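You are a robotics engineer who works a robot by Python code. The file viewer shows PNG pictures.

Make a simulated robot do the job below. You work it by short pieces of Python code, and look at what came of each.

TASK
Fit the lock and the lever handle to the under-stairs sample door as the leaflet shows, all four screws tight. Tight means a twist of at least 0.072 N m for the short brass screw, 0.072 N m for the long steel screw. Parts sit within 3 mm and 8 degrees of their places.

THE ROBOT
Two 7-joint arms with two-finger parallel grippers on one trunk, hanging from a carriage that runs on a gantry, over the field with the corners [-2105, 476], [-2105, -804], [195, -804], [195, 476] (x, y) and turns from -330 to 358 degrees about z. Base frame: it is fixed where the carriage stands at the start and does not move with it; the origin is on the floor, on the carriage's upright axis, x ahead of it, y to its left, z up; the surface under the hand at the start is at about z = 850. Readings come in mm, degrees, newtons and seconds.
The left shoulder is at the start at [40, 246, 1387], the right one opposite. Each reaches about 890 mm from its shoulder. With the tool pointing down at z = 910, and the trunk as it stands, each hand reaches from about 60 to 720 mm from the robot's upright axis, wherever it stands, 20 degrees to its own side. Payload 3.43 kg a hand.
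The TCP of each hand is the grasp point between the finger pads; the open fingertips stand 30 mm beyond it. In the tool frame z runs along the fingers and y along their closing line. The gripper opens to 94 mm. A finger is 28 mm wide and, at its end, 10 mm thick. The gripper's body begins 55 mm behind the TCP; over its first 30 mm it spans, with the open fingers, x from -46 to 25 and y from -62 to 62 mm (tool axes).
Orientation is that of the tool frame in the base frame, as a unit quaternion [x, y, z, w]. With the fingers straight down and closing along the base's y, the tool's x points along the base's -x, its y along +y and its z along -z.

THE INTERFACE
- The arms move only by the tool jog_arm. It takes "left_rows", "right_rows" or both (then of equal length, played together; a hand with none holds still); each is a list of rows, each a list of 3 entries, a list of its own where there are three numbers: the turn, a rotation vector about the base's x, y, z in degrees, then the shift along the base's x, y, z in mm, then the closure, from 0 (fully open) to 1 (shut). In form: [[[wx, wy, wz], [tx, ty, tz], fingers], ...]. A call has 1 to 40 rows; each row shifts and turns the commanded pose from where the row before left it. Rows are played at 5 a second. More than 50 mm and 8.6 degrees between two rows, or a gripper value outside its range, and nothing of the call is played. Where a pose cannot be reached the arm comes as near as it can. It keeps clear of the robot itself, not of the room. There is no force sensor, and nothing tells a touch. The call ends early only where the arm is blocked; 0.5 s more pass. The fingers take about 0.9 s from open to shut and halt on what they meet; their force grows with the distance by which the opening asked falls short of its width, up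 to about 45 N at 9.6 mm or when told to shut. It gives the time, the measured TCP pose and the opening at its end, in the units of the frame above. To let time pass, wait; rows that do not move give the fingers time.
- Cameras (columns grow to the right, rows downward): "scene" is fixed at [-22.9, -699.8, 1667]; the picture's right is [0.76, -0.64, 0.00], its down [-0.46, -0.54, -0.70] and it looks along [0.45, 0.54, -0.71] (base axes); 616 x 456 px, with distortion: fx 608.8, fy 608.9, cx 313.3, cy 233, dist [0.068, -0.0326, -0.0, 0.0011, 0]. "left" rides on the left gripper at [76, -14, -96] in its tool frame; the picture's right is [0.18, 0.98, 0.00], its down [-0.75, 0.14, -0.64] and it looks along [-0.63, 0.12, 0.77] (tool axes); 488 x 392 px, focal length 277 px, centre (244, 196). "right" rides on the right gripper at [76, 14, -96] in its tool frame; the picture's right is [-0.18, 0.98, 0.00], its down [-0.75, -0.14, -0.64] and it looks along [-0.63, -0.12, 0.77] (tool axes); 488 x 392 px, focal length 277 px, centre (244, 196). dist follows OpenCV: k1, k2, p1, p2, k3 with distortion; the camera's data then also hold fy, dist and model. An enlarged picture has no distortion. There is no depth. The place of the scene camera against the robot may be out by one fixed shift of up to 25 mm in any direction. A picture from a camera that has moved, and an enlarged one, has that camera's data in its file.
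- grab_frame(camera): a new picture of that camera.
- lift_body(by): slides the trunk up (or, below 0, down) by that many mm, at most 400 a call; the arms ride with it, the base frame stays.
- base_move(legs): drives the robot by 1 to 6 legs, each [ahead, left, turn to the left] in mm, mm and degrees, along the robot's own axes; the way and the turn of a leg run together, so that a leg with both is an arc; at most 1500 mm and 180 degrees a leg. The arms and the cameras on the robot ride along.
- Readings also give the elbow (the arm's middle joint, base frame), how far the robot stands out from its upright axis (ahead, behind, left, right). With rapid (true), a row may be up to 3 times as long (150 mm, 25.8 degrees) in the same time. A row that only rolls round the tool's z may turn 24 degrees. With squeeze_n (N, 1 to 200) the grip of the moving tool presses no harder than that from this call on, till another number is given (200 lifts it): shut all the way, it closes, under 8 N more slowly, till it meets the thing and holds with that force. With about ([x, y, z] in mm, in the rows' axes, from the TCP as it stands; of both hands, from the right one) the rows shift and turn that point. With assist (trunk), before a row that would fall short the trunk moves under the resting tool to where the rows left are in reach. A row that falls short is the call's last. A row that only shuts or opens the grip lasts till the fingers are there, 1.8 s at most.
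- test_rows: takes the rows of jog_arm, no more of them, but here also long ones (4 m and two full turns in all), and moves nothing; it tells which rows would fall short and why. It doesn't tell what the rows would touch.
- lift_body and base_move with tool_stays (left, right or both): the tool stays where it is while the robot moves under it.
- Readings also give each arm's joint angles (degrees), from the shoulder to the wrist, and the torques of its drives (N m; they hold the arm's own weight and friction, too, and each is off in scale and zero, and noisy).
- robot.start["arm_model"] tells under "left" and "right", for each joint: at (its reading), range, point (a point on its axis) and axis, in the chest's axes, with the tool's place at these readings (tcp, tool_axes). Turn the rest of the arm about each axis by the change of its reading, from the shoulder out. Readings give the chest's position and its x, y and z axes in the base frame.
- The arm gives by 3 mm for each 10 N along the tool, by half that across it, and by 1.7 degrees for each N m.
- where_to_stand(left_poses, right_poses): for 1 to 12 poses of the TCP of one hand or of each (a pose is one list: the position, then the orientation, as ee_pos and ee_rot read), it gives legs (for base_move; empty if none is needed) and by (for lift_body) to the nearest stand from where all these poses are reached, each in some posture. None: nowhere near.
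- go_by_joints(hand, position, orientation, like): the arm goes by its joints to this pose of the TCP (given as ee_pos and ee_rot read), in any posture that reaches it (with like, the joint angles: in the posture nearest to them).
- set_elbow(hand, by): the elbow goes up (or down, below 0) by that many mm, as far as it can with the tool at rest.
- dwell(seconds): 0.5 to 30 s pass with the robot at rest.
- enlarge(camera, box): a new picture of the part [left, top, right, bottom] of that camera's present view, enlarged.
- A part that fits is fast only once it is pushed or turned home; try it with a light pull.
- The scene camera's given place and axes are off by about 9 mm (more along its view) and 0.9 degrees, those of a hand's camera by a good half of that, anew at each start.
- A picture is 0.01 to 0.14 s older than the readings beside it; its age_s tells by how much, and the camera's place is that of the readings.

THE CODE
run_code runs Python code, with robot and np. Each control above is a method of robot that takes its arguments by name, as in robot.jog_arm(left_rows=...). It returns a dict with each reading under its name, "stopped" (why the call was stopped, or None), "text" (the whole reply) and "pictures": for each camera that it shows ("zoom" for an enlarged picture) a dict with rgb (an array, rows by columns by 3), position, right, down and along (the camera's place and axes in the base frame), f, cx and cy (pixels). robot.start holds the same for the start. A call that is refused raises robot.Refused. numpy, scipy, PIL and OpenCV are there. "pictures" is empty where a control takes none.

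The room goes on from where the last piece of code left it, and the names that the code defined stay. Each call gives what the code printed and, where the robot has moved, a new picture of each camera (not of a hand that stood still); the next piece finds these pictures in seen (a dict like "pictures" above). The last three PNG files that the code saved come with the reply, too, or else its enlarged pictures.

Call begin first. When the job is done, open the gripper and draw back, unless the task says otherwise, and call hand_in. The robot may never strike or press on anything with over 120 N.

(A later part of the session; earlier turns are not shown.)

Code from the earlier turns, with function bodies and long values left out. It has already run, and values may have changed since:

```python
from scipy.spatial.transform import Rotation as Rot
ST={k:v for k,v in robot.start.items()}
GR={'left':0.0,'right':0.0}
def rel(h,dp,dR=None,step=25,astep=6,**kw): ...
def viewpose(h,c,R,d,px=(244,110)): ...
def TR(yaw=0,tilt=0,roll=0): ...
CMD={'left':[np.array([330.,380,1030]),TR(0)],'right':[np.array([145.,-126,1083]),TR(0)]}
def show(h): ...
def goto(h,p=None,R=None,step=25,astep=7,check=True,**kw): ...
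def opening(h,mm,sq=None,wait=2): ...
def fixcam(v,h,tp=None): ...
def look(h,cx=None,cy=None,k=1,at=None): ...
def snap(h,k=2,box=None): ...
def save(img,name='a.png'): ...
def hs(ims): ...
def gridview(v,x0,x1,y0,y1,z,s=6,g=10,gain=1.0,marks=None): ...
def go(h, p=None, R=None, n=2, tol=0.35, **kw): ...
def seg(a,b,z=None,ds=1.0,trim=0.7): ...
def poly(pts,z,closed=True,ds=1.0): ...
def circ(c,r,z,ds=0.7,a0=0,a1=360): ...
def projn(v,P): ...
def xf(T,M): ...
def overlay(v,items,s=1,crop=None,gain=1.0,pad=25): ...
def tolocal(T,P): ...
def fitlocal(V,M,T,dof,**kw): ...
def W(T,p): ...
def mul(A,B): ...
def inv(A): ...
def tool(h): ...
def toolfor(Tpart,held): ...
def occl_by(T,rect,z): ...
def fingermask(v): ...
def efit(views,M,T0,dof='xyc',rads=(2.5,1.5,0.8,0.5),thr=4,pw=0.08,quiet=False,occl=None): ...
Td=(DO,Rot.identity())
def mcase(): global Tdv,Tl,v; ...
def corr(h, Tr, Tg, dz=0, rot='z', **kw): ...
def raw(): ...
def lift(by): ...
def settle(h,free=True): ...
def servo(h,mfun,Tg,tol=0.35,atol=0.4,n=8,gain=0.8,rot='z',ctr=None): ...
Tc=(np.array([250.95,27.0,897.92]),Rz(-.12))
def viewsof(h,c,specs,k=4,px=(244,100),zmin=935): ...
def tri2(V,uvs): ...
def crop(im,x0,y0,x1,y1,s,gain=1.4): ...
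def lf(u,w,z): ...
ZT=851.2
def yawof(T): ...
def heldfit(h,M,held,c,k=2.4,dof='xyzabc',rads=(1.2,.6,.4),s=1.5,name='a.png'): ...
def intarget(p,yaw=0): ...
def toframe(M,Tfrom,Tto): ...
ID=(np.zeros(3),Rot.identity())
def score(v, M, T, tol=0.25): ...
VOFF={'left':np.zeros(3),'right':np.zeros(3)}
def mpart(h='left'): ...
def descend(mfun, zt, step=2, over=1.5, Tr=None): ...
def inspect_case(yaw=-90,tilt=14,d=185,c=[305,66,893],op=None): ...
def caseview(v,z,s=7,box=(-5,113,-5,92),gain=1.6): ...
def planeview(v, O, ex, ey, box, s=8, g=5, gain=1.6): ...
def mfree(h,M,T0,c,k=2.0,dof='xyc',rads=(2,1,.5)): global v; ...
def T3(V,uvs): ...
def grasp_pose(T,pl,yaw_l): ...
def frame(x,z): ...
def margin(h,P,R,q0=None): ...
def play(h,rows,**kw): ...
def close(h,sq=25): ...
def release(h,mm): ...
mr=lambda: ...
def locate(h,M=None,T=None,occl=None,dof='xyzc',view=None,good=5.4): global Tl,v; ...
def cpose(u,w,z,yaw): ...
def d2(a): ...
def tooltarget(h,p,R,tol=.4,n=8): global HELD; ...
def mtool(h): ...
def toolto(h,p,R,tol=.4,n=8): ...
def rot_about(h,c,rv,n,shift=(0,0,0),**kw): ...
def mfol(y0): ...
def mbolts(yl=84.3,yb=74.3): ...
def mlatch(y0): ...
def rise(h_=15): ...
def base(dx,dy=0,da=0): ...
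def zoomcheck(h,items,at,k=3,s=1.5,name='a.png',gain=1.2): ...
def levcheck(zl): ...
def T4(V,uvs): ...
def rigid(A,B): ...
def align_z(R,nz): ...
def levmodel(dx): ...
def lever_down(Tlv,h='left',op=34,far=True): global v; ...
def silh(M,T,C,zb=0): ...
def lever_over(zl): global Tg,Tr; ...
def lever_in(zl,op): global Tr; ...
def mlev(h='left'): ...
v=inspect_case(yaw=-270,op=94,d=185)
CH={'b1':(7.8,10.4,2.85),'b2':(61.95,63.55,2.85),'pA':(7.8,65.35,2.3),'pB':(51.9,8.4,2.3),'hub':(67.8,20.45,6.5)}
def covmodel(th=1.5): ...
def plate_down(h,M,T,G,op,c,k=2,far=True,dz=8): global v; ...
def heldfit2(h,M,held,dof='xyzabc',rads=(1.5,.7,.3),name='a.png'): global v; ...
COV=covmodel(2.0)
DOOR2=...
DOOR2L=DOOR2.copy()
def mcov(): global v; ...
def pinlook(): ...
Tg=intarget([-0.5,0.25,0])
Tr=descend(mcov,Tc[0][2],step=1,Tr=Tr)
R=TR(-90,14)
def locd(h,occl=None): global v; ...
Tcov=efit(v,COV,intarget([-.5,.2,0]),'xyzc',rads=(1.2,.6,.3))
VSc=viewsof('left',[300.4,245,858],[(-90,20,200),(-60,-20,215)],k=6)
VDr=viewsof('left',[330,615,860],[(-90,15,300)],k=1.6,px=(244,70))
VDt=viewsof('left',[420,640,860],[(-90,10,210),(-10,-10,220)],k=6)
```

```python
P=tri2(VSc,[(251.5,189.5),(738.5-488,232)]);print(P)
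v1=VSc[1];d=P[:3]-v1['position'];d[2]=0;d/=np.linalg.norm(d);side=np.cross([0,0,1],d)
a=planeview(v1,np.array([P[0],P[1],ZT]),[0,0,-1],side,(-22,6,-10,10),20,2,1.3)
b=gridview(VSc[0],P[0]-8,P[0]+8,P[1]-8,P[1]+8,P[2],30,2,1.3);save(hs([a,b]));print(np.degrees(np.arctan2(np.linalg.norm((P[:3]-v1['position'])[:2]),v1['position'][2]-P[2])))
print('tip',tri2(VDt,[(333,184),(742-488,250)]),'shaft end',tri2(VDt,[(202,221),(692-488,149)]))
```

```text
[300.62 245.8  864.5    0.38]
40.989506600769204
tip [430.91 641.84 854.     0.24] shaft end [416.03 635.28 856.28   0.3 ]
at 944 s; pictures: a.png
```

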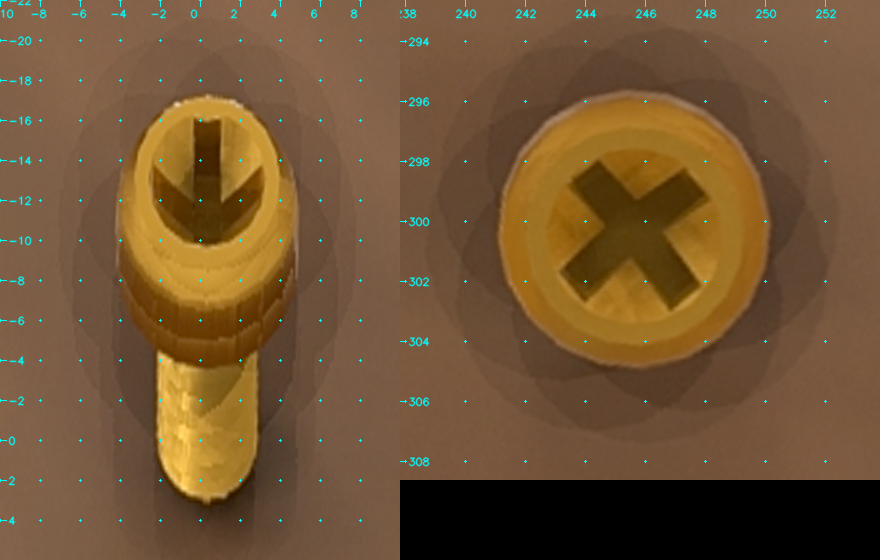

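```python
def screwmodel(T,C,L=8.9,H=4.4,parts='trsh'):
    c=tolocal(T,C);a=np.degrees(np.arctan2(c[1],c[0]));s=d2(a+90);tn=np.hypot(c[0],c[1])/(c[2]-L);M=[]
    if 't' in parts: M+=[circ((0,0),3.55,L+H,.25,a+120,a+240)]
    if 'r' in parts: M+=[circ((0,0),2.85,L+H,.25)]
    if 's' in parts:
        zs=L-3.8/max(tn,.05)
        M+=[circ((0,0),2.5,0,.2,a-85,a+85)]
        if zs>1: M+=[seg([*(s*2.5*k),0],[*(s*2.5*k),zs],None,.25,.1) for k in (-1,1)]
    if 'h' in parts: M+=[circ((0,0),4.55,L,.25,a-85,a+85)]+[seg([*(s*4.55*k),L],[*(s*4.55*k),L+2.8],None,.25,.1) for k in (-1,1)]
    return np.vstack(M)
def mscrew(h,T0,dof='xy',L=8.9,k=6,parts='trsh',rads=(1.5,.7,.3)):
    global v,SM
    v=look(h,k=k,at=W(T0,[0,0,7]));SM=screwmodel(T0,v['position'],L,parts=parts);return efit(v,SM,T0,dof,rads=rads,quiet=True)
def screw_grab(h,xy,yaw,L=8.9,xo=6,dz=-2.2,far=True):
    Ts=(np.array([*xy,ZT]),Rot.identity());R=TR(yaw);gl=-R.apply([xo,0,0])+[0,0,L+dz+29.3]
    opening(h,17)
    if far: goto(h,Ts[0]+gl+[0,0,50],R)
    go(h,Ts[0]+gl+[0,0,11],R);settle(h)
    for i in range(10):
        Ts=mscrew(h,Ts,L=L,rads=(2,1,.4));d=R.inv().apply(Ts[0]+gl-CMD[h][0]);print('off (tool)',d)
        if abs(d[1])<.3 and abs(d[0])<1.2: break
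        dd=R.apply([d[0]*(abs(d[0])>.8),d[1]*.6,0]);rel(h,[dd[0],dd[1],0]);settle(h)
    lift(-(CMD[h][0][2]-Ts[0][2]-gl[2])+3);lift(-3);settle(h)
    Ts=mscrew(h,Ts,L=L,rads=(1.5,.7,.3));hd=mul(inv(v['tool']),Ts);print('screw in tool',hd[0]);return Ts,hd
goto('left',[320,400,990],TR(-90))
Ts,hd=screw_grab('left',[300.5,245.6],-90);save(overlay(v,[(SM,Ts)],1.5))
```

```text
off (tool) [-1.54  0.26 11.  ]
off (tool) [ 0.32  0.3  10.86]
off (tool) [ 0.27  0.29 10.86]
screw in tool [ 5.98  0.73 36.61]
at 960 s; pictures: scene, right, left, a.png
```

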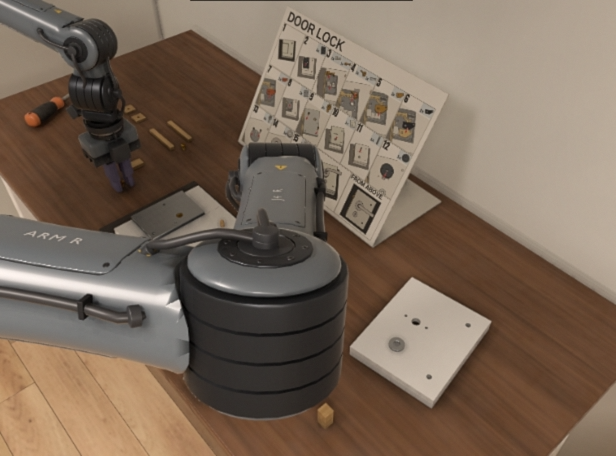

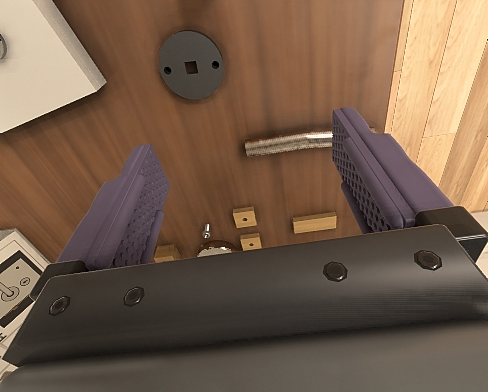

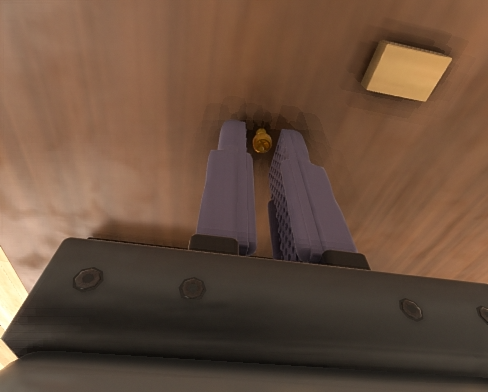

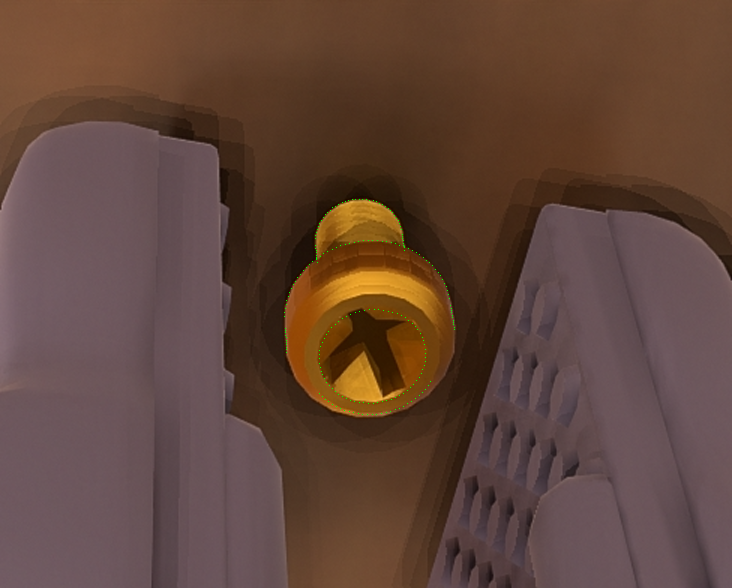

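```python
def center_screw(h,Ts,L=8.9,y0=-.15):
    for i in range(8):
        hd=mul(inv(v['tool']),Ts);e=hd[0][1]-y0
        if abs(e)<.3: break
        dd=CMD[h][1].apply([0,np.clip(e*.6,-.5,.5),0]);rel(h,[dd[0],dd[1],0]);settle(h);Ts=mscrew(h,Ts,L=L)
    print('screw in tool',hd[0]);return Ts
def screw_held(h,hd,L=8.9,name='a.png'):
    # top and tip fitted separately: gives the lean
    T0=mul(tool(h),hd);A=mscrew(h,T0,L=L,parts='trh');B=efit(v,screwmodel(T0,v['position'],L,parts='s'),A,'xy',rads=(1,.5,.25),quiet=True)
    a=mul(inv(v['tool']),A)[0];b=mul(inv(v['tool']),B)[0];print('head',a,'tip',b,'lean deg',np.degrees((b-a)[:2]/(L+2)),'open',ST[h+'_opening'])
    if name: save(overlay(v,[(SM,A),(screwmodel(T0,v['position'],L,parts='s'),B)],1.5),name)
    return (b,hd[1])
Ts=center_screw('left',Ts);hd=mul(inv(v['tool']),Ts)
close('left',6);close('left',15);hd=screw_held('left',hd,name='b.png');rise(12);settle('left');HELD=screw_held('left',hd)
```

```text
screw in tool [ 6.58 -0.05 36.46]
closed left 8.1
closed left 8.1
head [ 6.62 -0.12 36.46] tip [ 6.61 -0.07 36.46] lean deg [-0.02  0.24] open 8.1
head [ 6.65 -0.22 36.46] tip [ 6.6  -0.06 36.46] lean deg [-0.28  0.83] open 8.1
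at 967 s; pictures: scene, right, left, b.png, a.png
```

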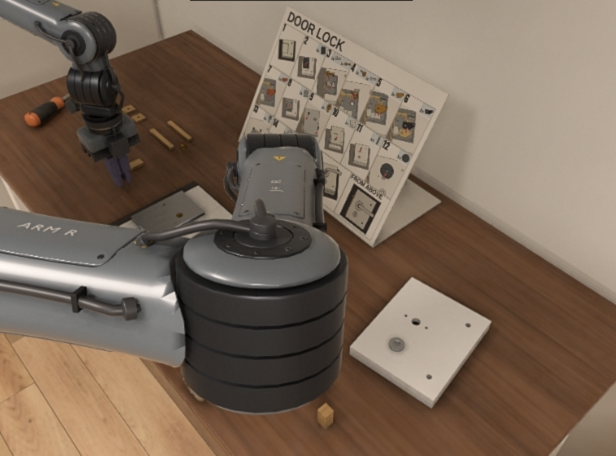

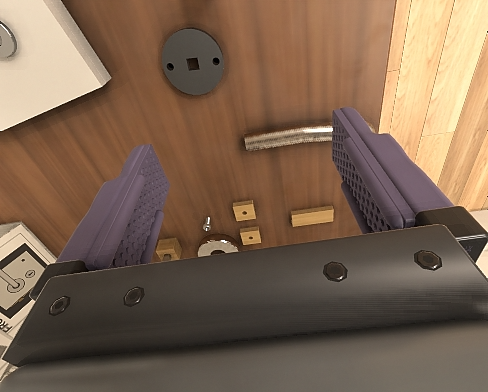

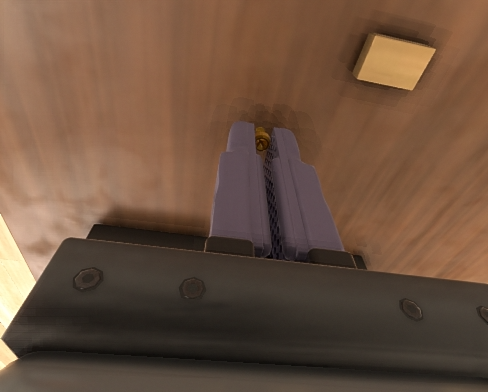

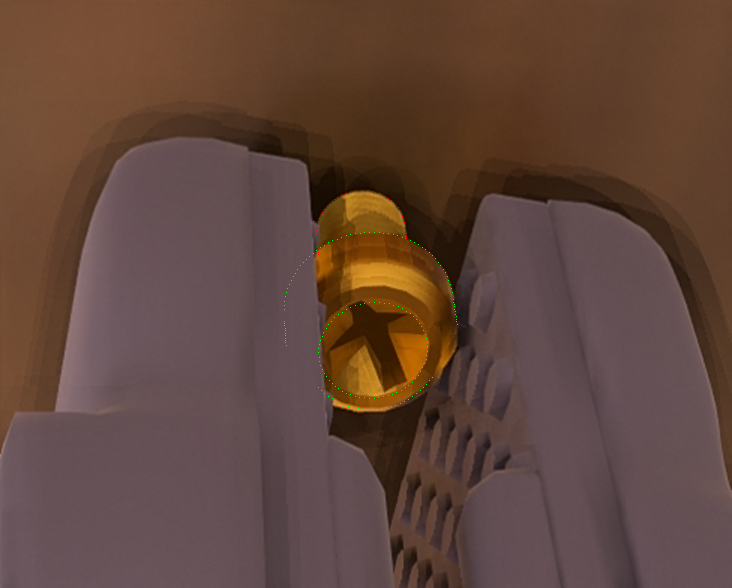

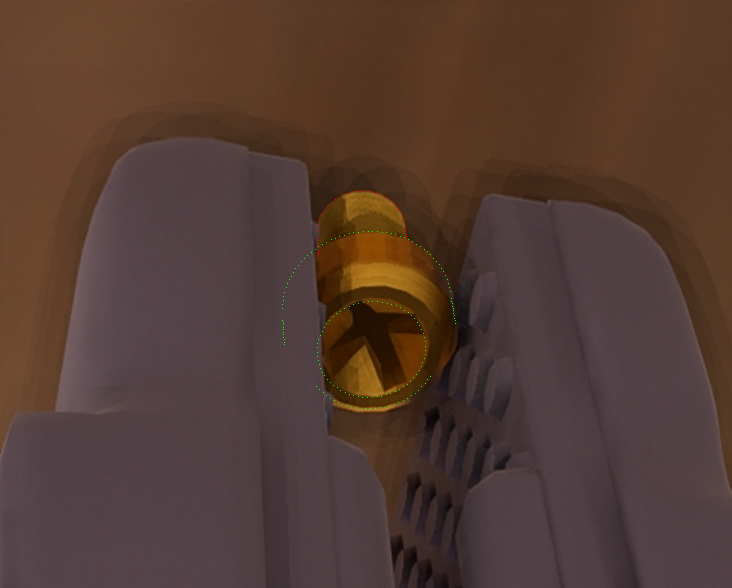

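```python
CHs={k:(np.array([x,y])-[53.9,37.5])*1.004+[53.9,37.5] for k,(x,y,r) in CH.items()}
REFC=np.vstack([COV,toframe(DOOR2,ID,Tcov)])
def mscr(h='left'):
    tp=locate(h,REFC,Tcov,good=3.5);Tr=(W(tp,HELD[0]),Tcov[1]);L=tolocal(Tcov,Tr[0])
    print('tip rel hole',L-HOLE,'vis-cmd',VOFF[h],'sc %.1f'%v['score']);return Tr
def to_hole(name,yaw,h='left',off=(0,0,0)):
    global HOLE,Tg
    HOLE=np.append(CHs[name],2.0);Tg=(W(Tcov,HOLE),Tcov[1]);R=TR(yaw);p=Tg[0]-R.apply(HELD[0])+off
    goto(h,CMD[h][0]+[0,0,max(0,p[2]+35-CMD[h][0][2])],step=14);goto(h,p+[0,0,35],R,step=16,astep=6);go(h,p+[0,0,5],R,step=8);settle(h);show(h);VOFF[h]*=0
to_hole('b2',-15,off=(-9,0,0))
Tr=mscr();Tr=descend(mscr,Tg[0][2],step=1,Tr=Tr)
save(overlay(v,[(REFC,Tcov)])[:540])
```

```text
left cmd [310.08  89.17 941.48] err [ 0.82  0.43 -0.08 -0.11  0.01 -0.06] open 8.1 q [  81   22 -105   96  -72  -10  148]
tip rel hole [-9.58 -0.49  4.9 ] vis-cmd [-0.58 -0.45 -0.1 ] sc 5.6
tip rel hole [-10.47   0.16   3.74] vis-cmd [-1.47  0.21 -0.26] sc 5.5
tip rel hole [-10.5    0.28   2.63] vis-cmd [-1.5   0.33 -0.37] sc 5.5
tip rel hole [-10.73  -0.02   1.76] vis-cmd [-1.73  0.02 -0.24] sc 5.5
tip rel hole [-9.9  -0.36  1.03] vis-cmd [-0.9  -0.32  0.03] sc 5.5
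tip rel hole [-9.82 -0.45  0.79] vis-cmd [-0.82 -0.41  0.79] sc 5.5
tip rel hole [-9.79 -0.45  0.67] vis-cmd [-0.79 -0.41  1.67] sc 5.4
stopped, lag 1.5 above target 0.67
at 977 s; pictures: scene, right, left, a.png
```

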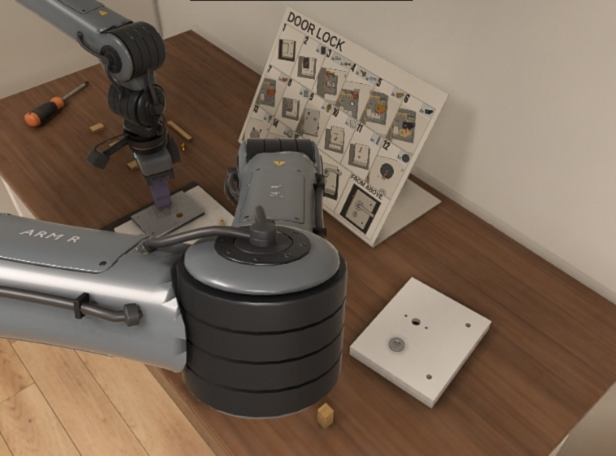

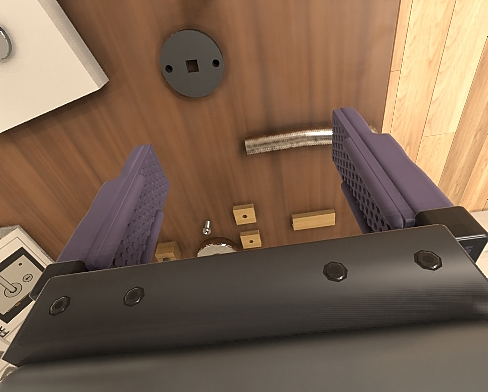

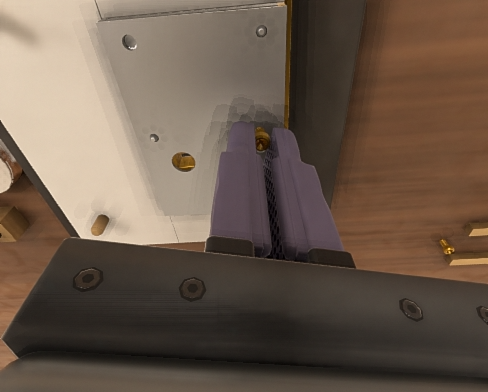

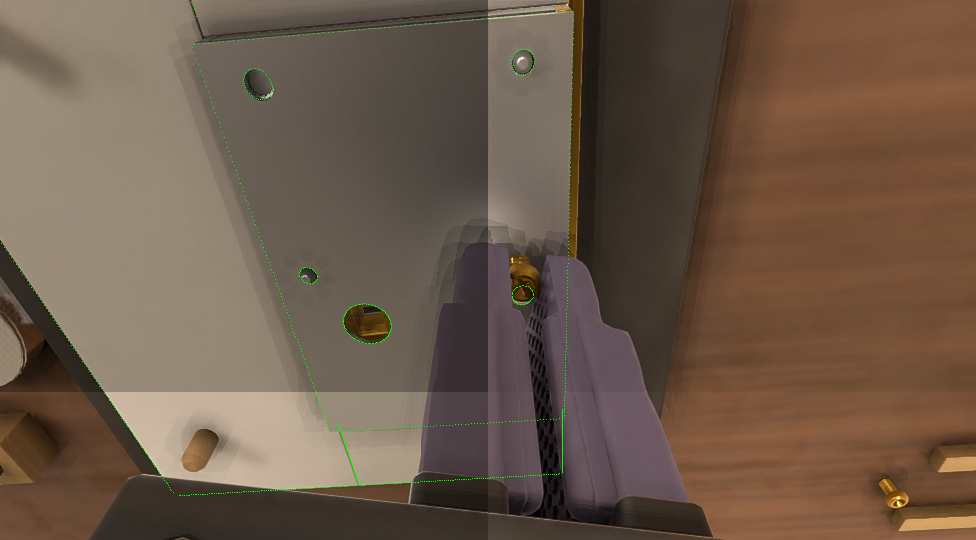

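```python
lift(3.5);settle('left')
HELD=screw_held('left',(HELD[0]+np.array([-.49,.16,1])*0.78,HELD[1]),name=None)
Tr=servo('left',mscr,Tg,rot=None,gain=.6,tol=.22,n=14)
def holelook(h='left',name='a.png',r=2.85,Tref=None,L=8.9):
    Tref=Tcov if Tref is None else Tref
    tp=v['tool'];z=look(h,k=6,at=W(Tref,HOLE)+[0,0,3]);fixcam(z,h,tp);Ts=(W(tp,HELD[0]),Rot.identity())
    save(overlay(z,[(circ(HOLE,r,HOLE[2],.2),Tref),(screwmodel(Ts,z['position'],L,parts='s'),Ts)],1.5,gain=1.4),name);return z
z=holelook()
```

```text
head [ 6.25 -0.02 37.24] tip [ 6.2   0.09 37.24] lean deg [-0.25  0.59] open 8.1
tip rel hole [-9.41 -0.42  1.89] vis-cmd [-0.61 -0.64 -0.32] sc 5.6
tip rel hole [0.2  0.86 1.75] vis-cmd [-0.87 -0.29 -0.61] sc 6.0
tip rel hole [-0.51  0.1   1.64] vis-cmd [-1.49 -1.11 -0.76] sc 5.8
tip rel hole [ 0.25 -0.59  1.58] vis-cmd [-1.05 -1.04 -0.41] sc 6.0
tip rel hole [-0.56  0.1   1.5 ] vis-cmd [-1.02 -0.62 -0.7 ] sc 5.9
tip rel hole [-0.54  0.08  1.48] vis-cmd [-1.33 -0.59 -0.72] sc 5.9
tip rel hole [-0.54  0.05  1.53] vis-cmd [-1.66 -0.57 -0.67] sc 5.9
tip rel hole [ 0.23 -0.62  1.46] vis-cmd [-0.8  -1.01 -0.86] sc 6.0
tip rel hole [0.88 0.18 1.41] vis-cmd [-0.66 -0.6  -0.5 ] sc 6.0
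tip rel hole [-0.55  0.1   1.37] vis-cmd [-1.09 -0.89 -0.28] sc 5.9
tip rel hole [-0.51  0.12  1.34] vis-cmd [-1.39 -0.82 -0.31] sc 5.9
tip rel hole [-0.52  0.08  1.37] vis-cmd [-1.71 -0.78 -0.27] sc 5.9
tip rel hole [0.91 0.2  1.34] vis-cmd [-0.44 -0.87 -0.41] sc 6.0
tip rel hole [0.86 0.2  1.35] vis-cmd [ 0.05 -0.75 -0.39] sc 6.0
servo not converged [-0.86 -0.2 ] 0
at 987 s; pictures: scene, right, left, a.png
```

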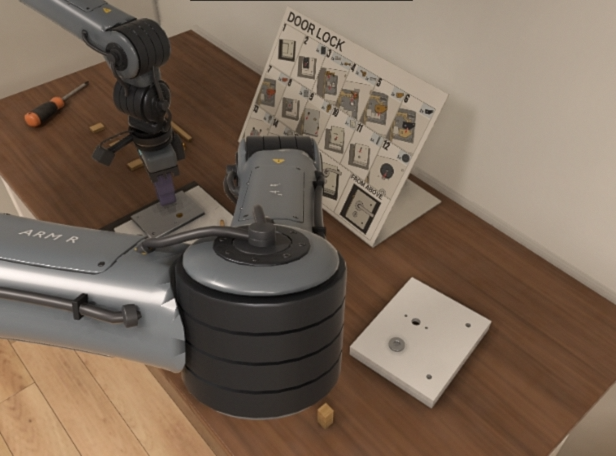

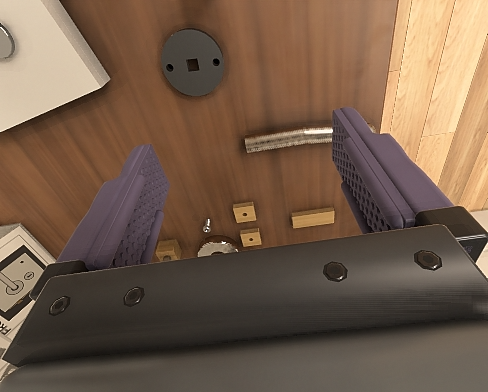

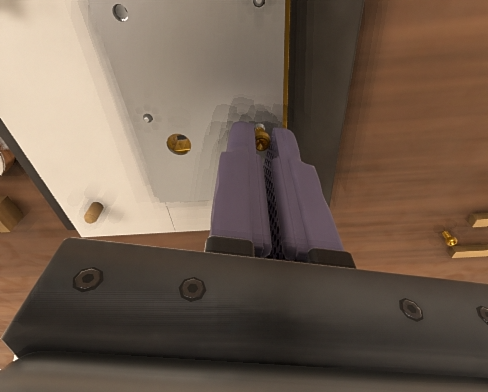

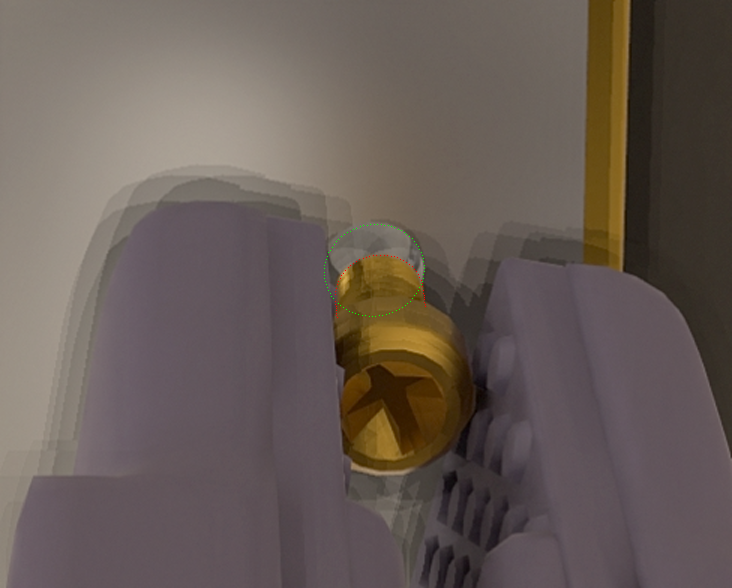

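```python
def servo2(h,mfun,Tg,tol=.2,n=10,ap=(2.0,1.5,2.5),zt=None,gain=.85):
    ap=np.array(ap,float);first=True
    for i in range(n):
        Tr=mfun();d=Tg[0]-Tr[0];d[2]=0 if zt is None else Tg[0][2]+zt-Tr[0][2]
        if np.abs(d[:2]).max()<tol: return Tr
        if i==n-1: print('not converged');return Tr
        if abs(d[2])<.6: d[2]=0
        d[:2]*=gain;g=float(GR[h]);z=[0,0,0]
        play(h,[[z,list(map(float,d+ap)),g],[z,z,g],[z,list(map(float,-ap/2)),g],[z,list(map(float,-ap/2)),g],[z,z,g]],free=False);settle(h,False)
Tr=servo2('left',mscr,Tg,zt=1.5);z=holelook()
```

```text
tip rel hole [0.86 0.2  1.35] vis-cmd [ 0.05 -0.75 -0.4 ] sc 6.0
tip rel hole [ 0.08 -0.63  1.16] vis-cmd [ 0.   -1.41 -0.58] sc 6.0
tip rel hole [ 0.09 -0.45  1.07] vis-cmd [ 0.08 -1.77 -0.68] sc 6.0
tip rel hole [-0.54  0.51  1.87] vis-cmd [-0.47 -1.19  0.12] sc 5.9
tip rel hole [ 0.04 -0.39  1.84] vis-cmd [-0.35 -1.65  0.1 ] sc 6.0
tip rel hole [ 0.16 -0.1   2.05] vis-cmd [-0.19 -1.69  0.3 ] sc 6.0
at 994 s; pictures: scene, a.png
```

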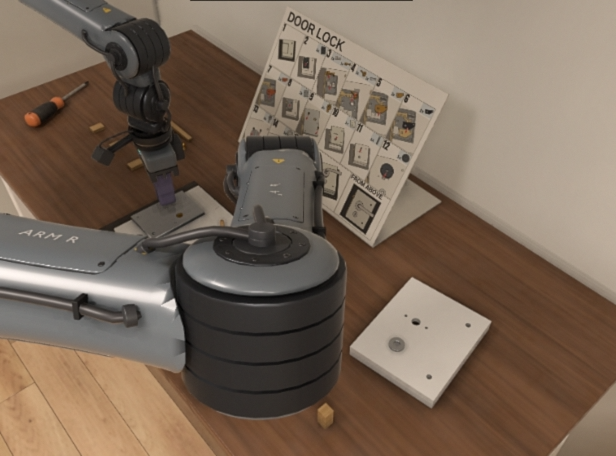

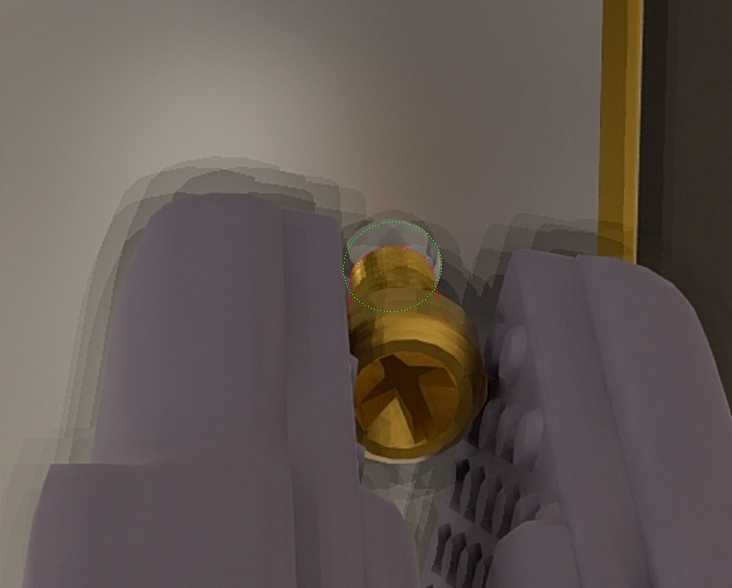

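```python
Tr=descend(mscr,Tg[0][2]-7,step=1,Tr=Tr);z=holelook()
```

```text
tip rel hole [ 0.24 -0.05 -0.05] vis-cmd [-0.11 -1.64  0.2 ] sc 5.9
tip rel hole [ 0.18 -0.04 -2.11] vis-cmd [-0.18 -1.63  0.14] sc 5.8
tip rel hole [ 0.1  -0.11 -3.19] vis-cmd [-0.26 -1.7   0.06] sc 5.8
tip rel hole [ 0.12 -0.18 -4.06] vis-cmd [-0.24 -1.77  0.19] sc 5.7
tip rel hole [-0.02 -0.1  -5.28] vis-cmd [-0.38 -1.69 -0.02] sc 5.6
tip rel hole [ 0.23 -0.05 -6.98] vis-cmd [-0.13 -1.64 -0.72] sc 5.5
tip rel hole [ 0.26 -0.05 -7.11] vis-cmd [-0.1  -1.64  0.15] sc 5.5
tip rel hole [ 0.27 -0.06 -7.13] vis-cmd [-0.09 -1.66  1.13] sc 5.4
stopped, lag 1.6 above target -0.13
at 1000 s; pictures: scene, right, left, a.png
```

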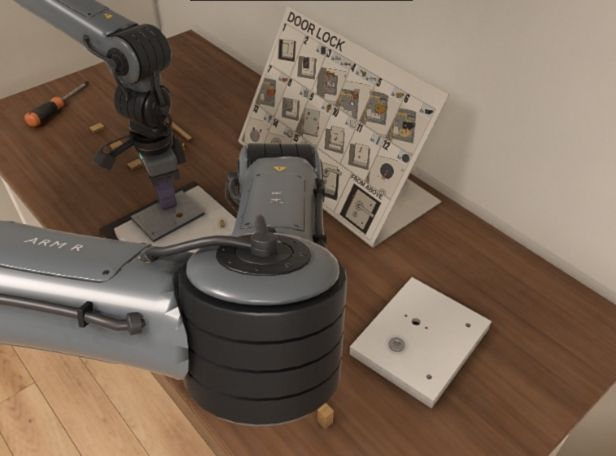

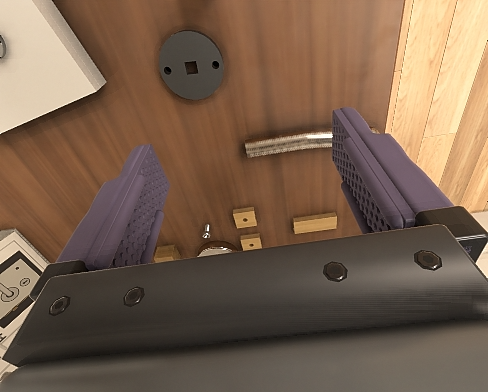

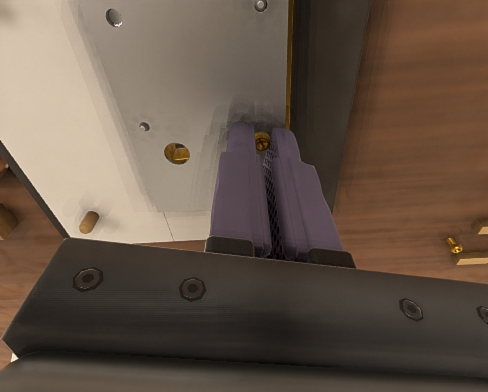

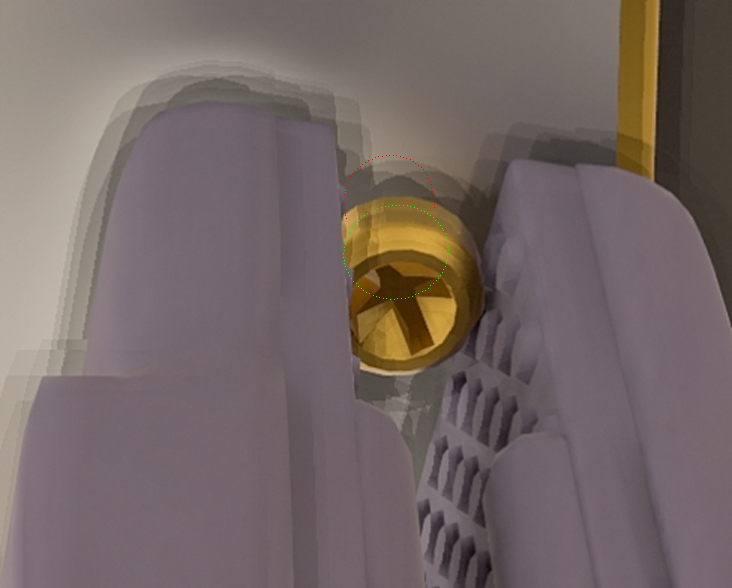

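```python
lift(1.3);close('left',3);release('left',16);rise(15);opening('left',40);settle('left')
def screwheight(h,name_,L=8.9,z0=-7.1,Tref=None,M=None,out='a.png'):
    # the screw stands on the hole's axis: only its height is free
    Tref=Tcov if Tref is None else Tref;M=REFC if M is None else M
    tp=locate(h,M,Tref,good=3.5);z=look(h,k=6,at=W(Tref,HOLE)+[0,0,3]);fixcam(z,h,tp)
    T0=(W(Tref,HOLE)+[0,0,z0],Rot.identity());SM=screwmodel(T0,z['position'],L,parts='trh')
    T=efit(z,SM,T0,'z',rads=(2,1,.5,.3),quiet=True);T2=efit(z,SM,T,'xy',rads=(.6,.3),quiet=True)
    print('gap under head %.2f'%(T[0][2]-W(Tref,HOLE)[2]+L),'side',(T2[0]-T[0])[:2])
    if out: save(overlay(z,[(SM,T2),(circ(HOLE,2.85,HOLE[2],.2),Tref)],1.5,gain=1.3),out)
    return T2,z
T,z=screwheight('left','b2')
```

```text
closed left 8.1
gap under head 2.00 side [ 0.01 -0.09]
at 1006 s; pictures: scene, right, left, a.png
```

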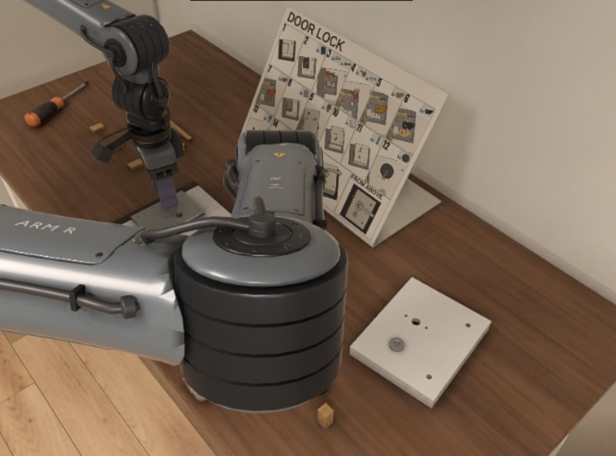

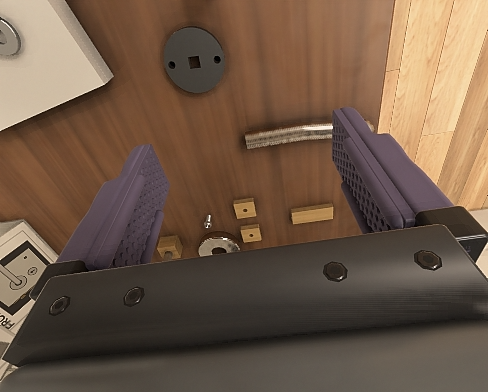

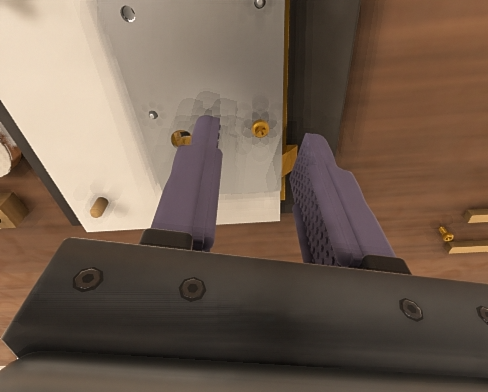

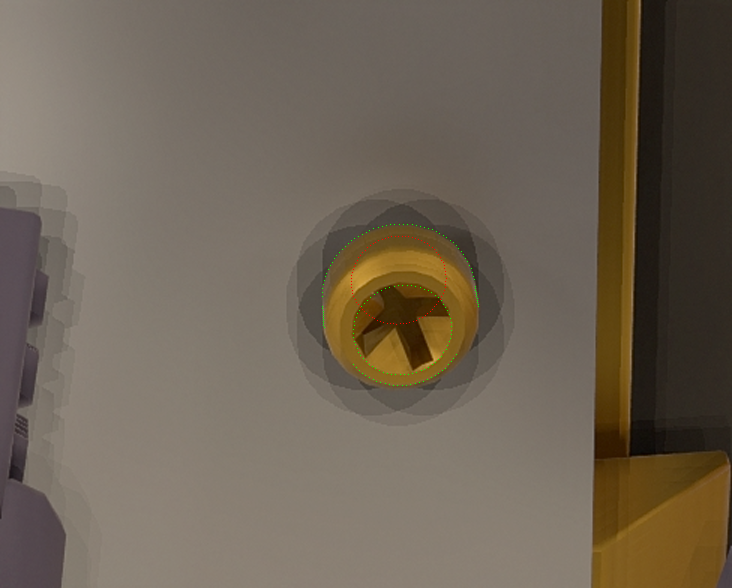

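```python
rel('left',[0,0,40]);goto('left',[400,240,990],TR(-90))
Ts,hd=screw_grab('left',[460.3,266.3],-90)
Ts=center_screw('left',Ts);hd=mul(inv(v['tool']),Ts)
close('left',6);close('left',15);rise(12);settle('left');HELD=screw_held('left',hd)
```

```text
off (tool) [ 1.12 -0.22 10.89]
screw in tool [ 6.91 -0.56 36.62]
screw in tool [ 6.86 -0.29 36.94]
closed left 8.5
closed left 8.2
head [ 6.84 -0.16 36.94] tip [ 6.8   0.08 36.94] lean deg [-0.18  1.24] open 8.2
at 1029 s; pictures: scene, left, a.png
```

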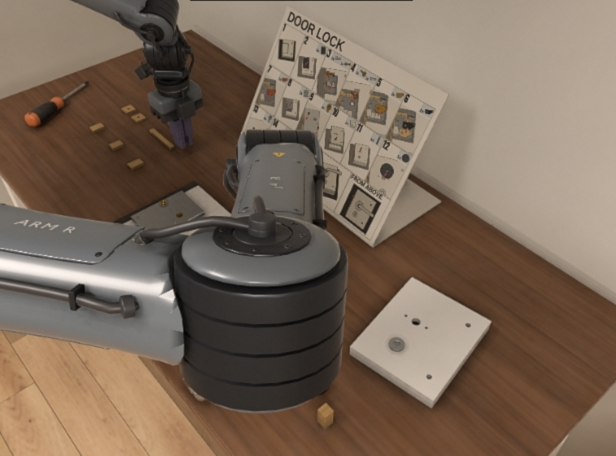

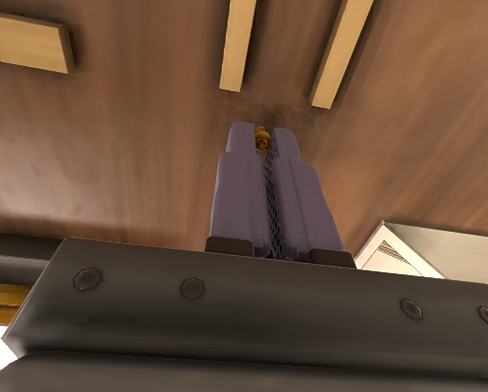

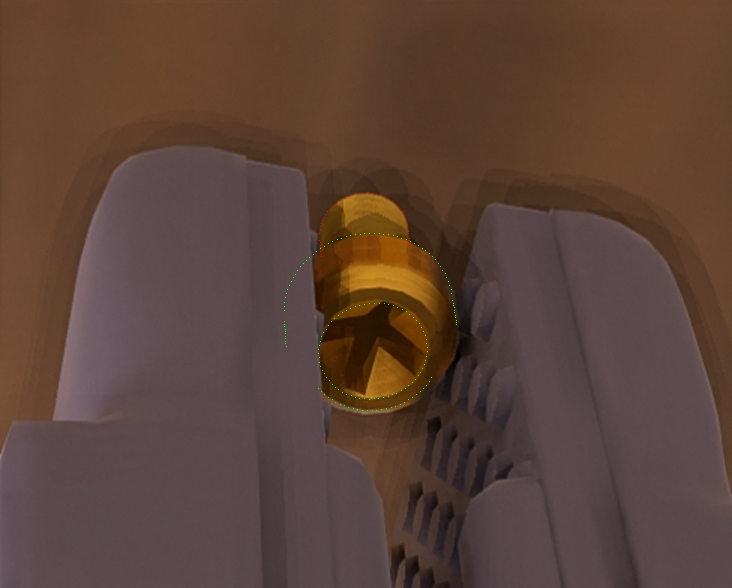

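```python
def mscr(h='left',q=False):
    tp=locate(h,REFC,Tcov,good=3.5);Tr=(W(tp,HELD[0]),Tcov[1]);L=tolocal(Tcov,Tr[0])
    print('tip',L-HOLE,'sc %.1f'%v['score'],end=' | ');return Tr
to_hole('b1',-150,off=(9,3,0))
Tr=mscr();Tr=descend(mscr,Tg[0][2],step=1,Tr=Tr);dz=Tr[0][2]-Tg[0][2]+.08
lift(3.5);settle('left')
HELD=screw_held('left',(HELD[0]+np.array([-.49,.16,1])*dz,HELD[1]),name=None)
Tr=servo2('left',mscr,Tg,zt=1.5,n=12);z=holelook()
```

```text
left cmd [261.86  37.13 941.96] err [ 0.54 -0.33  0.04  0.09  0.16 -0.12] open 8.2 q [  94    8 -124  102  -57   -3   31]
tip [8.7  1.69 3.53] sc 6.6 | tip [8.55 1.69 2.42] sc 6.6 | tip [8.84 1.66 1.7 ] sc 6.6 | tip [8.62 1.68 0.37] sc 6.6 | tip [8.72 1.65 0.21] sc 6.6 | tip [8.68 1.68 0.17] sc 6.6 | stopped, lag 1.5 above target 0.17
head [ 6.95  0.98 37.18] tip [ 6.93  0.97 37.18] lean deg [-0.15 -0.05] open 8.2
tip [9.29 1.09 1.92] sc 6.6 | tip [ 0.53 -0.11  2.16] sc 6.5 | tip [ 0.32 -0.4   1.58] sc 6.4 | tip [ 0.32 -0.19  1.57] sc 6.3 | tip [0.23 1.49 1.58] sc 6.3 | tip [-0.33 -0.72  1.59] sc 6.4 | tip [ 0.03 -0.2   0.93] sc 6.4 | tip [-0.41 -0.78  2.12] sc 6.3 | tip [ 0.75 -0.87  1.66] sc 6.4 | tip [-0.92  0.46  1.03] sc 6.3 | tip [0.48 0.45 1.89] sc 6.4 | tip [ 0.39 -0.51  1.49] sc 6.5 | not converged
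at 1058 s; pictures: scene, left, a.png
```

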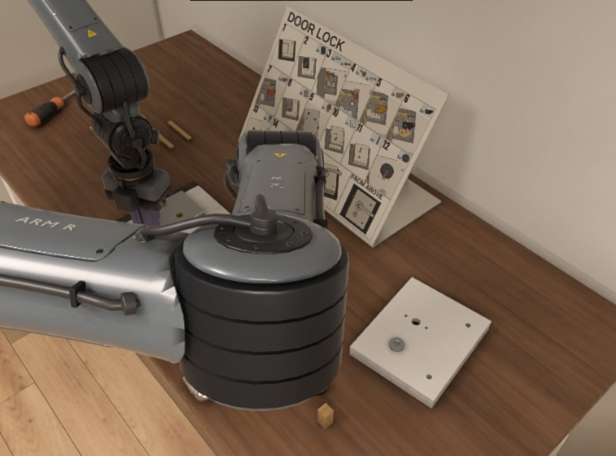

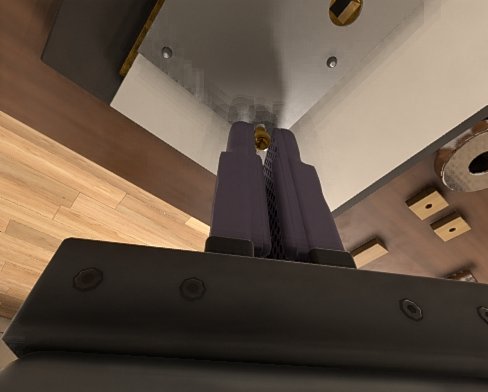

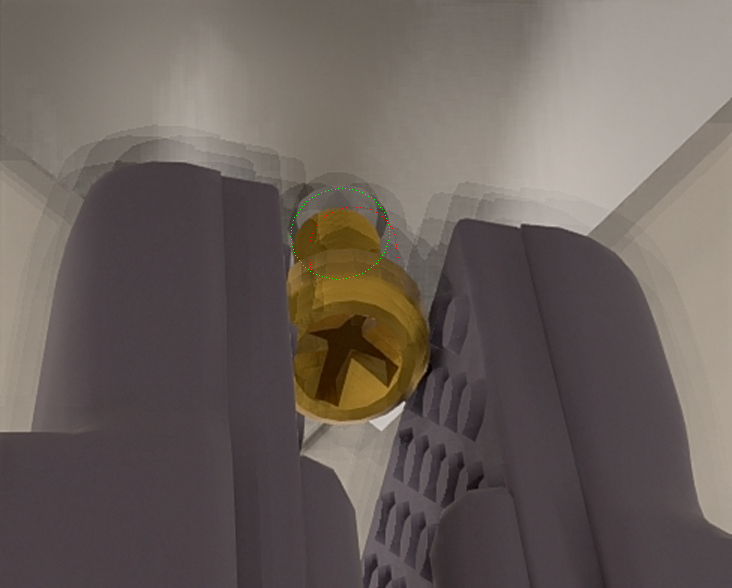

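```python
HELD=(np.array([6.68,0.1,37.18]),HELD[1])
rel('left',[0,0,6],free=False);settle('left',False);Tr=mscr()
tp=v['tool'];z=look('left',k=6,at=W(Tcov,HOLE));fixcam(z,'left',tp)
c=tolocal(Tcov,z['position'])-HOLE;a=np.degrees(np.arctan2(c[1],c[0]))
M=circ(HOLE,2.85,2,.15,a-100,a+100);d=fitlocal(z,M,Tcov,'xy',rads=(.6,.3));print(d)
Ts=(W(tp,HELD[0]),Rot.identity())
save(overlay(z,[(M,(W(Tcov,d),Tcov[1])),(screwmodel(Ts,z['position'],parts='sr'),Ts)],1.5,gain=1.4))
```

```text
tip [-0.24  0.22  7.6 ] sc 6.6 | [0.19 0.2  0.  ]
at 1059 s; pictures: scene, left, a.png
```

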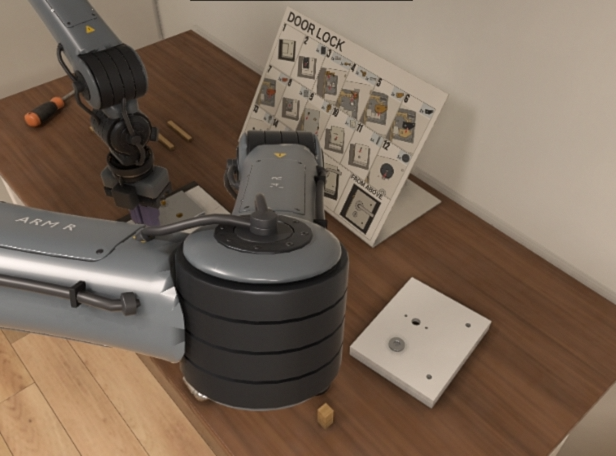

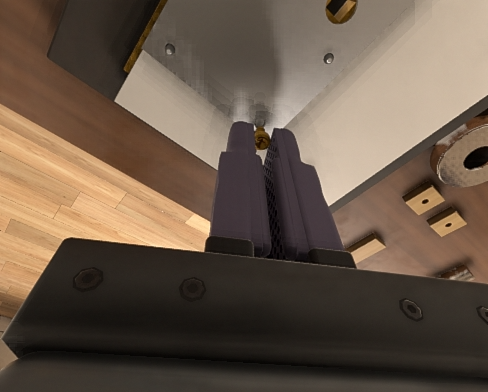

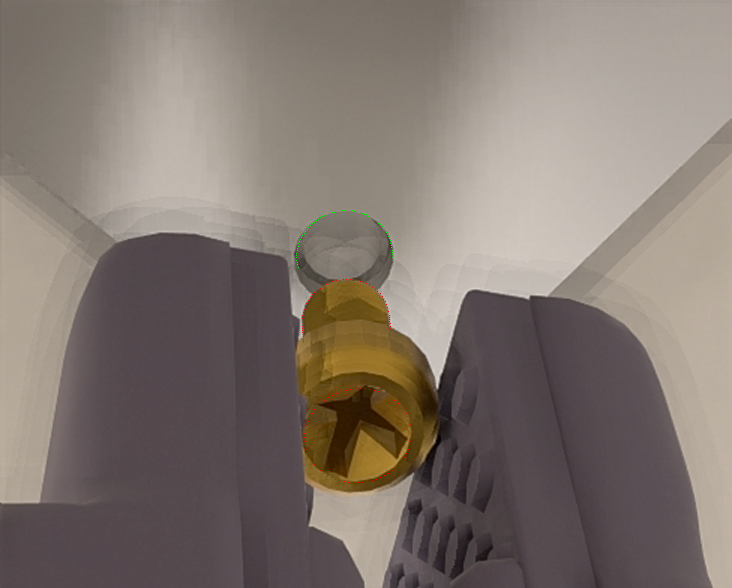

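```python
HOLE=HOLE+d;Tg=(W(Tcov,HOLE),Tcov[1])
lift(-5.8);Tr=servo2('left',mscr,Tg,zt=1.6,n=16,gain=.5,tol=.25)
if np.abs((Tr[0]-Tg[0])[:2]).max()<.26:
    Tr=descend(mscr,Tg[0][2]-7,step=1,Tr=Tr)
z=holelook()
```

```text
tip [-0.15 -0.07  2.  ] sc 6.5 | tip [-0.67  0.2  -0.25] sc 6.3 | tip [-0.17  0.02 -1.97] sc 6.4 | tip [-0.29 -0.07 -2.41] sc 6.4 | tip [-0.25 -0.08 -2.48] sc 6.3 | stopped, lag 1.3 above target 4.52
at 1062 s; pictures: scene, right, left, a.png
```

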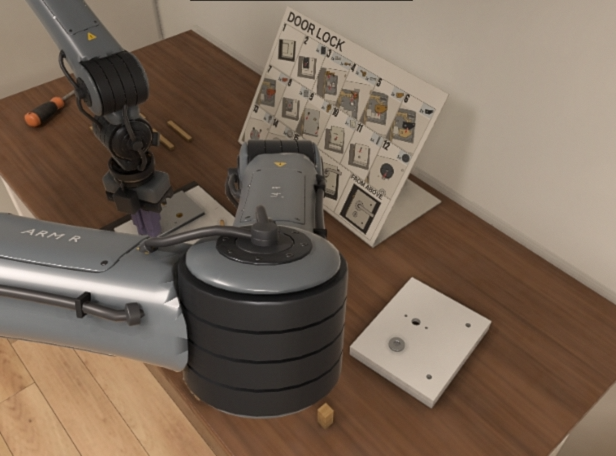

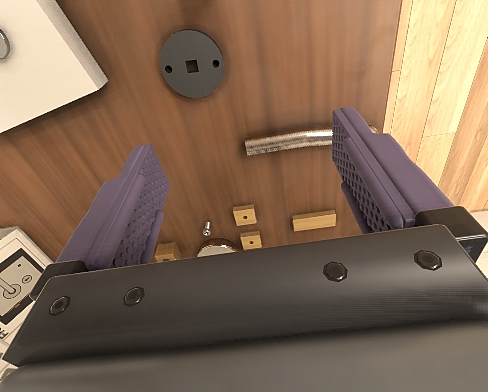

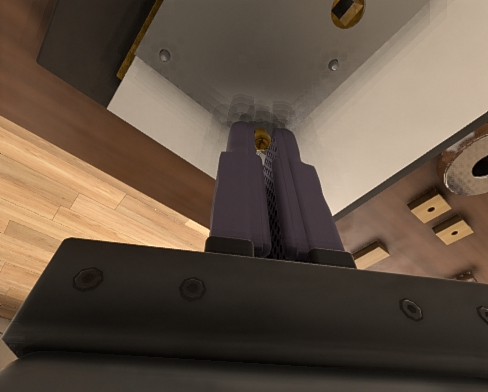

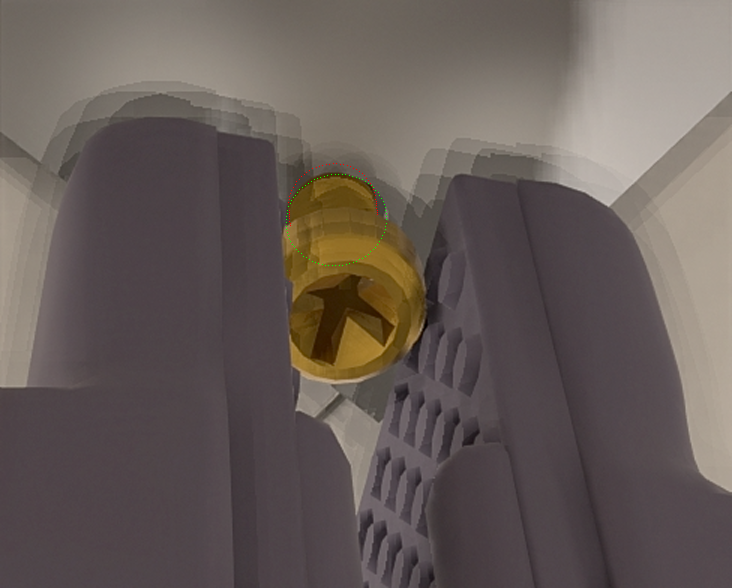

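```python
lift(0.6)
def wiggle(h,mfun,Tr,pts,drop=0.7):
    z0=Tr[0][2];cur=np.zeros(2)
    for q in pts:
        q=np.array(q,float);rel(h,[*(q-cur),0],free=False);settle(h,False);cur=q;Tr=mfun()
        if z0-Tr[0][2]>drop: print('dropped at',q);return Tr,True
    rel(h,[*(-cur),0],free=False);return mfun(),False
Tr,ok=wiggle('left',mscr,Tr,[(.7,-.3),(1.1,-.8),(.4,-1.0),(1.2,.2),(.4,.8),(-.5,-.8)],drop=.5)
if ok: Tr=descend(mscr,Tg[0][2]-7,step=1,Tr=Tr)
z=holelook()
```

```text
tip [-0.17 -0.12 -2.46] sc 6.3 | tip [ 0.38 -0.44 -2.48] sc 6.3 | tip [ 0.44 -0.47 -2.45] sc 6.3 | tip [ 0.52 -0.41 -2.39] sc 6.4 | tip [ 0.43  0.56 -2.43] sc 6.4 | tip [-0.44  0.16 -2.75] sc 6.2 | tip [-0.5   0.09 -2.74] sc 6.2 |
at 1067 s; pictures: scene, a.png
```

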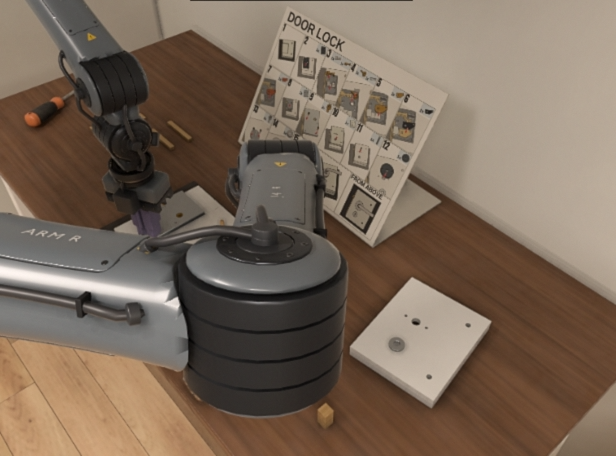

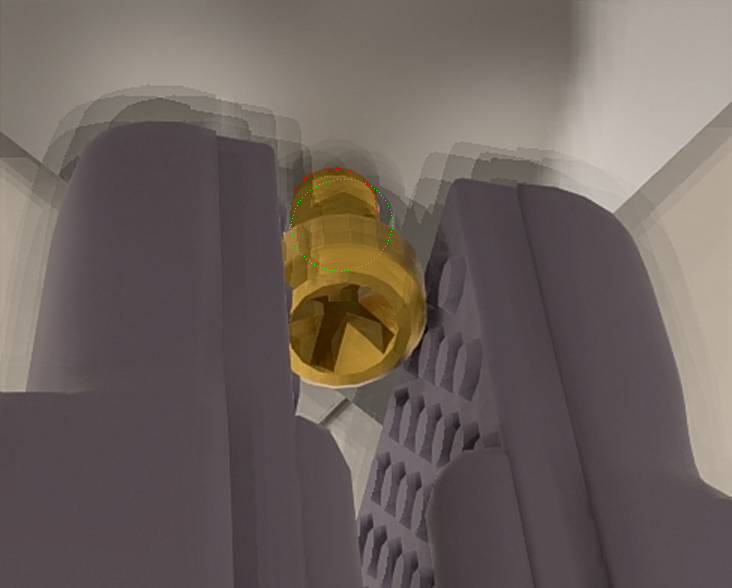

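```python
lift(4);lift(8);settle('left')
hd=screw_held('left',HELD,name='b.png')
R=TR(-150,22);p=viewpose('left',W(Tcov,HOLE),R,165,(250,60));goto('left',CMD['left'][0]+[0,0,15]);goto('left',p,R,step=10,astep=4);settle('left')
tp=locate('left',REFC,Tcov,good=3.5);T=efit(v,COV,Tcov,'xyc',rads=(1,.5,.3))
z=look('left',k=6,at=W(Tcov,HOLE));fixcam(z,'left',tp);P=W(Tcov,HOLE);print(tolocal(Tcov,z['position'])-HOLE,P)
save(gridview(z,P[0]-8,P[0]+8,P[1]-8,P[1]+8,P[2],30,2,1.6))
```

```text
head [ 6.41  0.03 37.18] tip [ 7.17  0.03 37.18] lean deg [4.   0.02] open 8.2
  fit [250.5   27.21 898.02] rot [ 0.    0.   -0.01] n 137 / 628 in0.2: 0.78
[-34.72  -1.07 157.89] [258.3   37.88 900.02]
at 1072 s; pictures: scene, right, left, b.png, a.png
```

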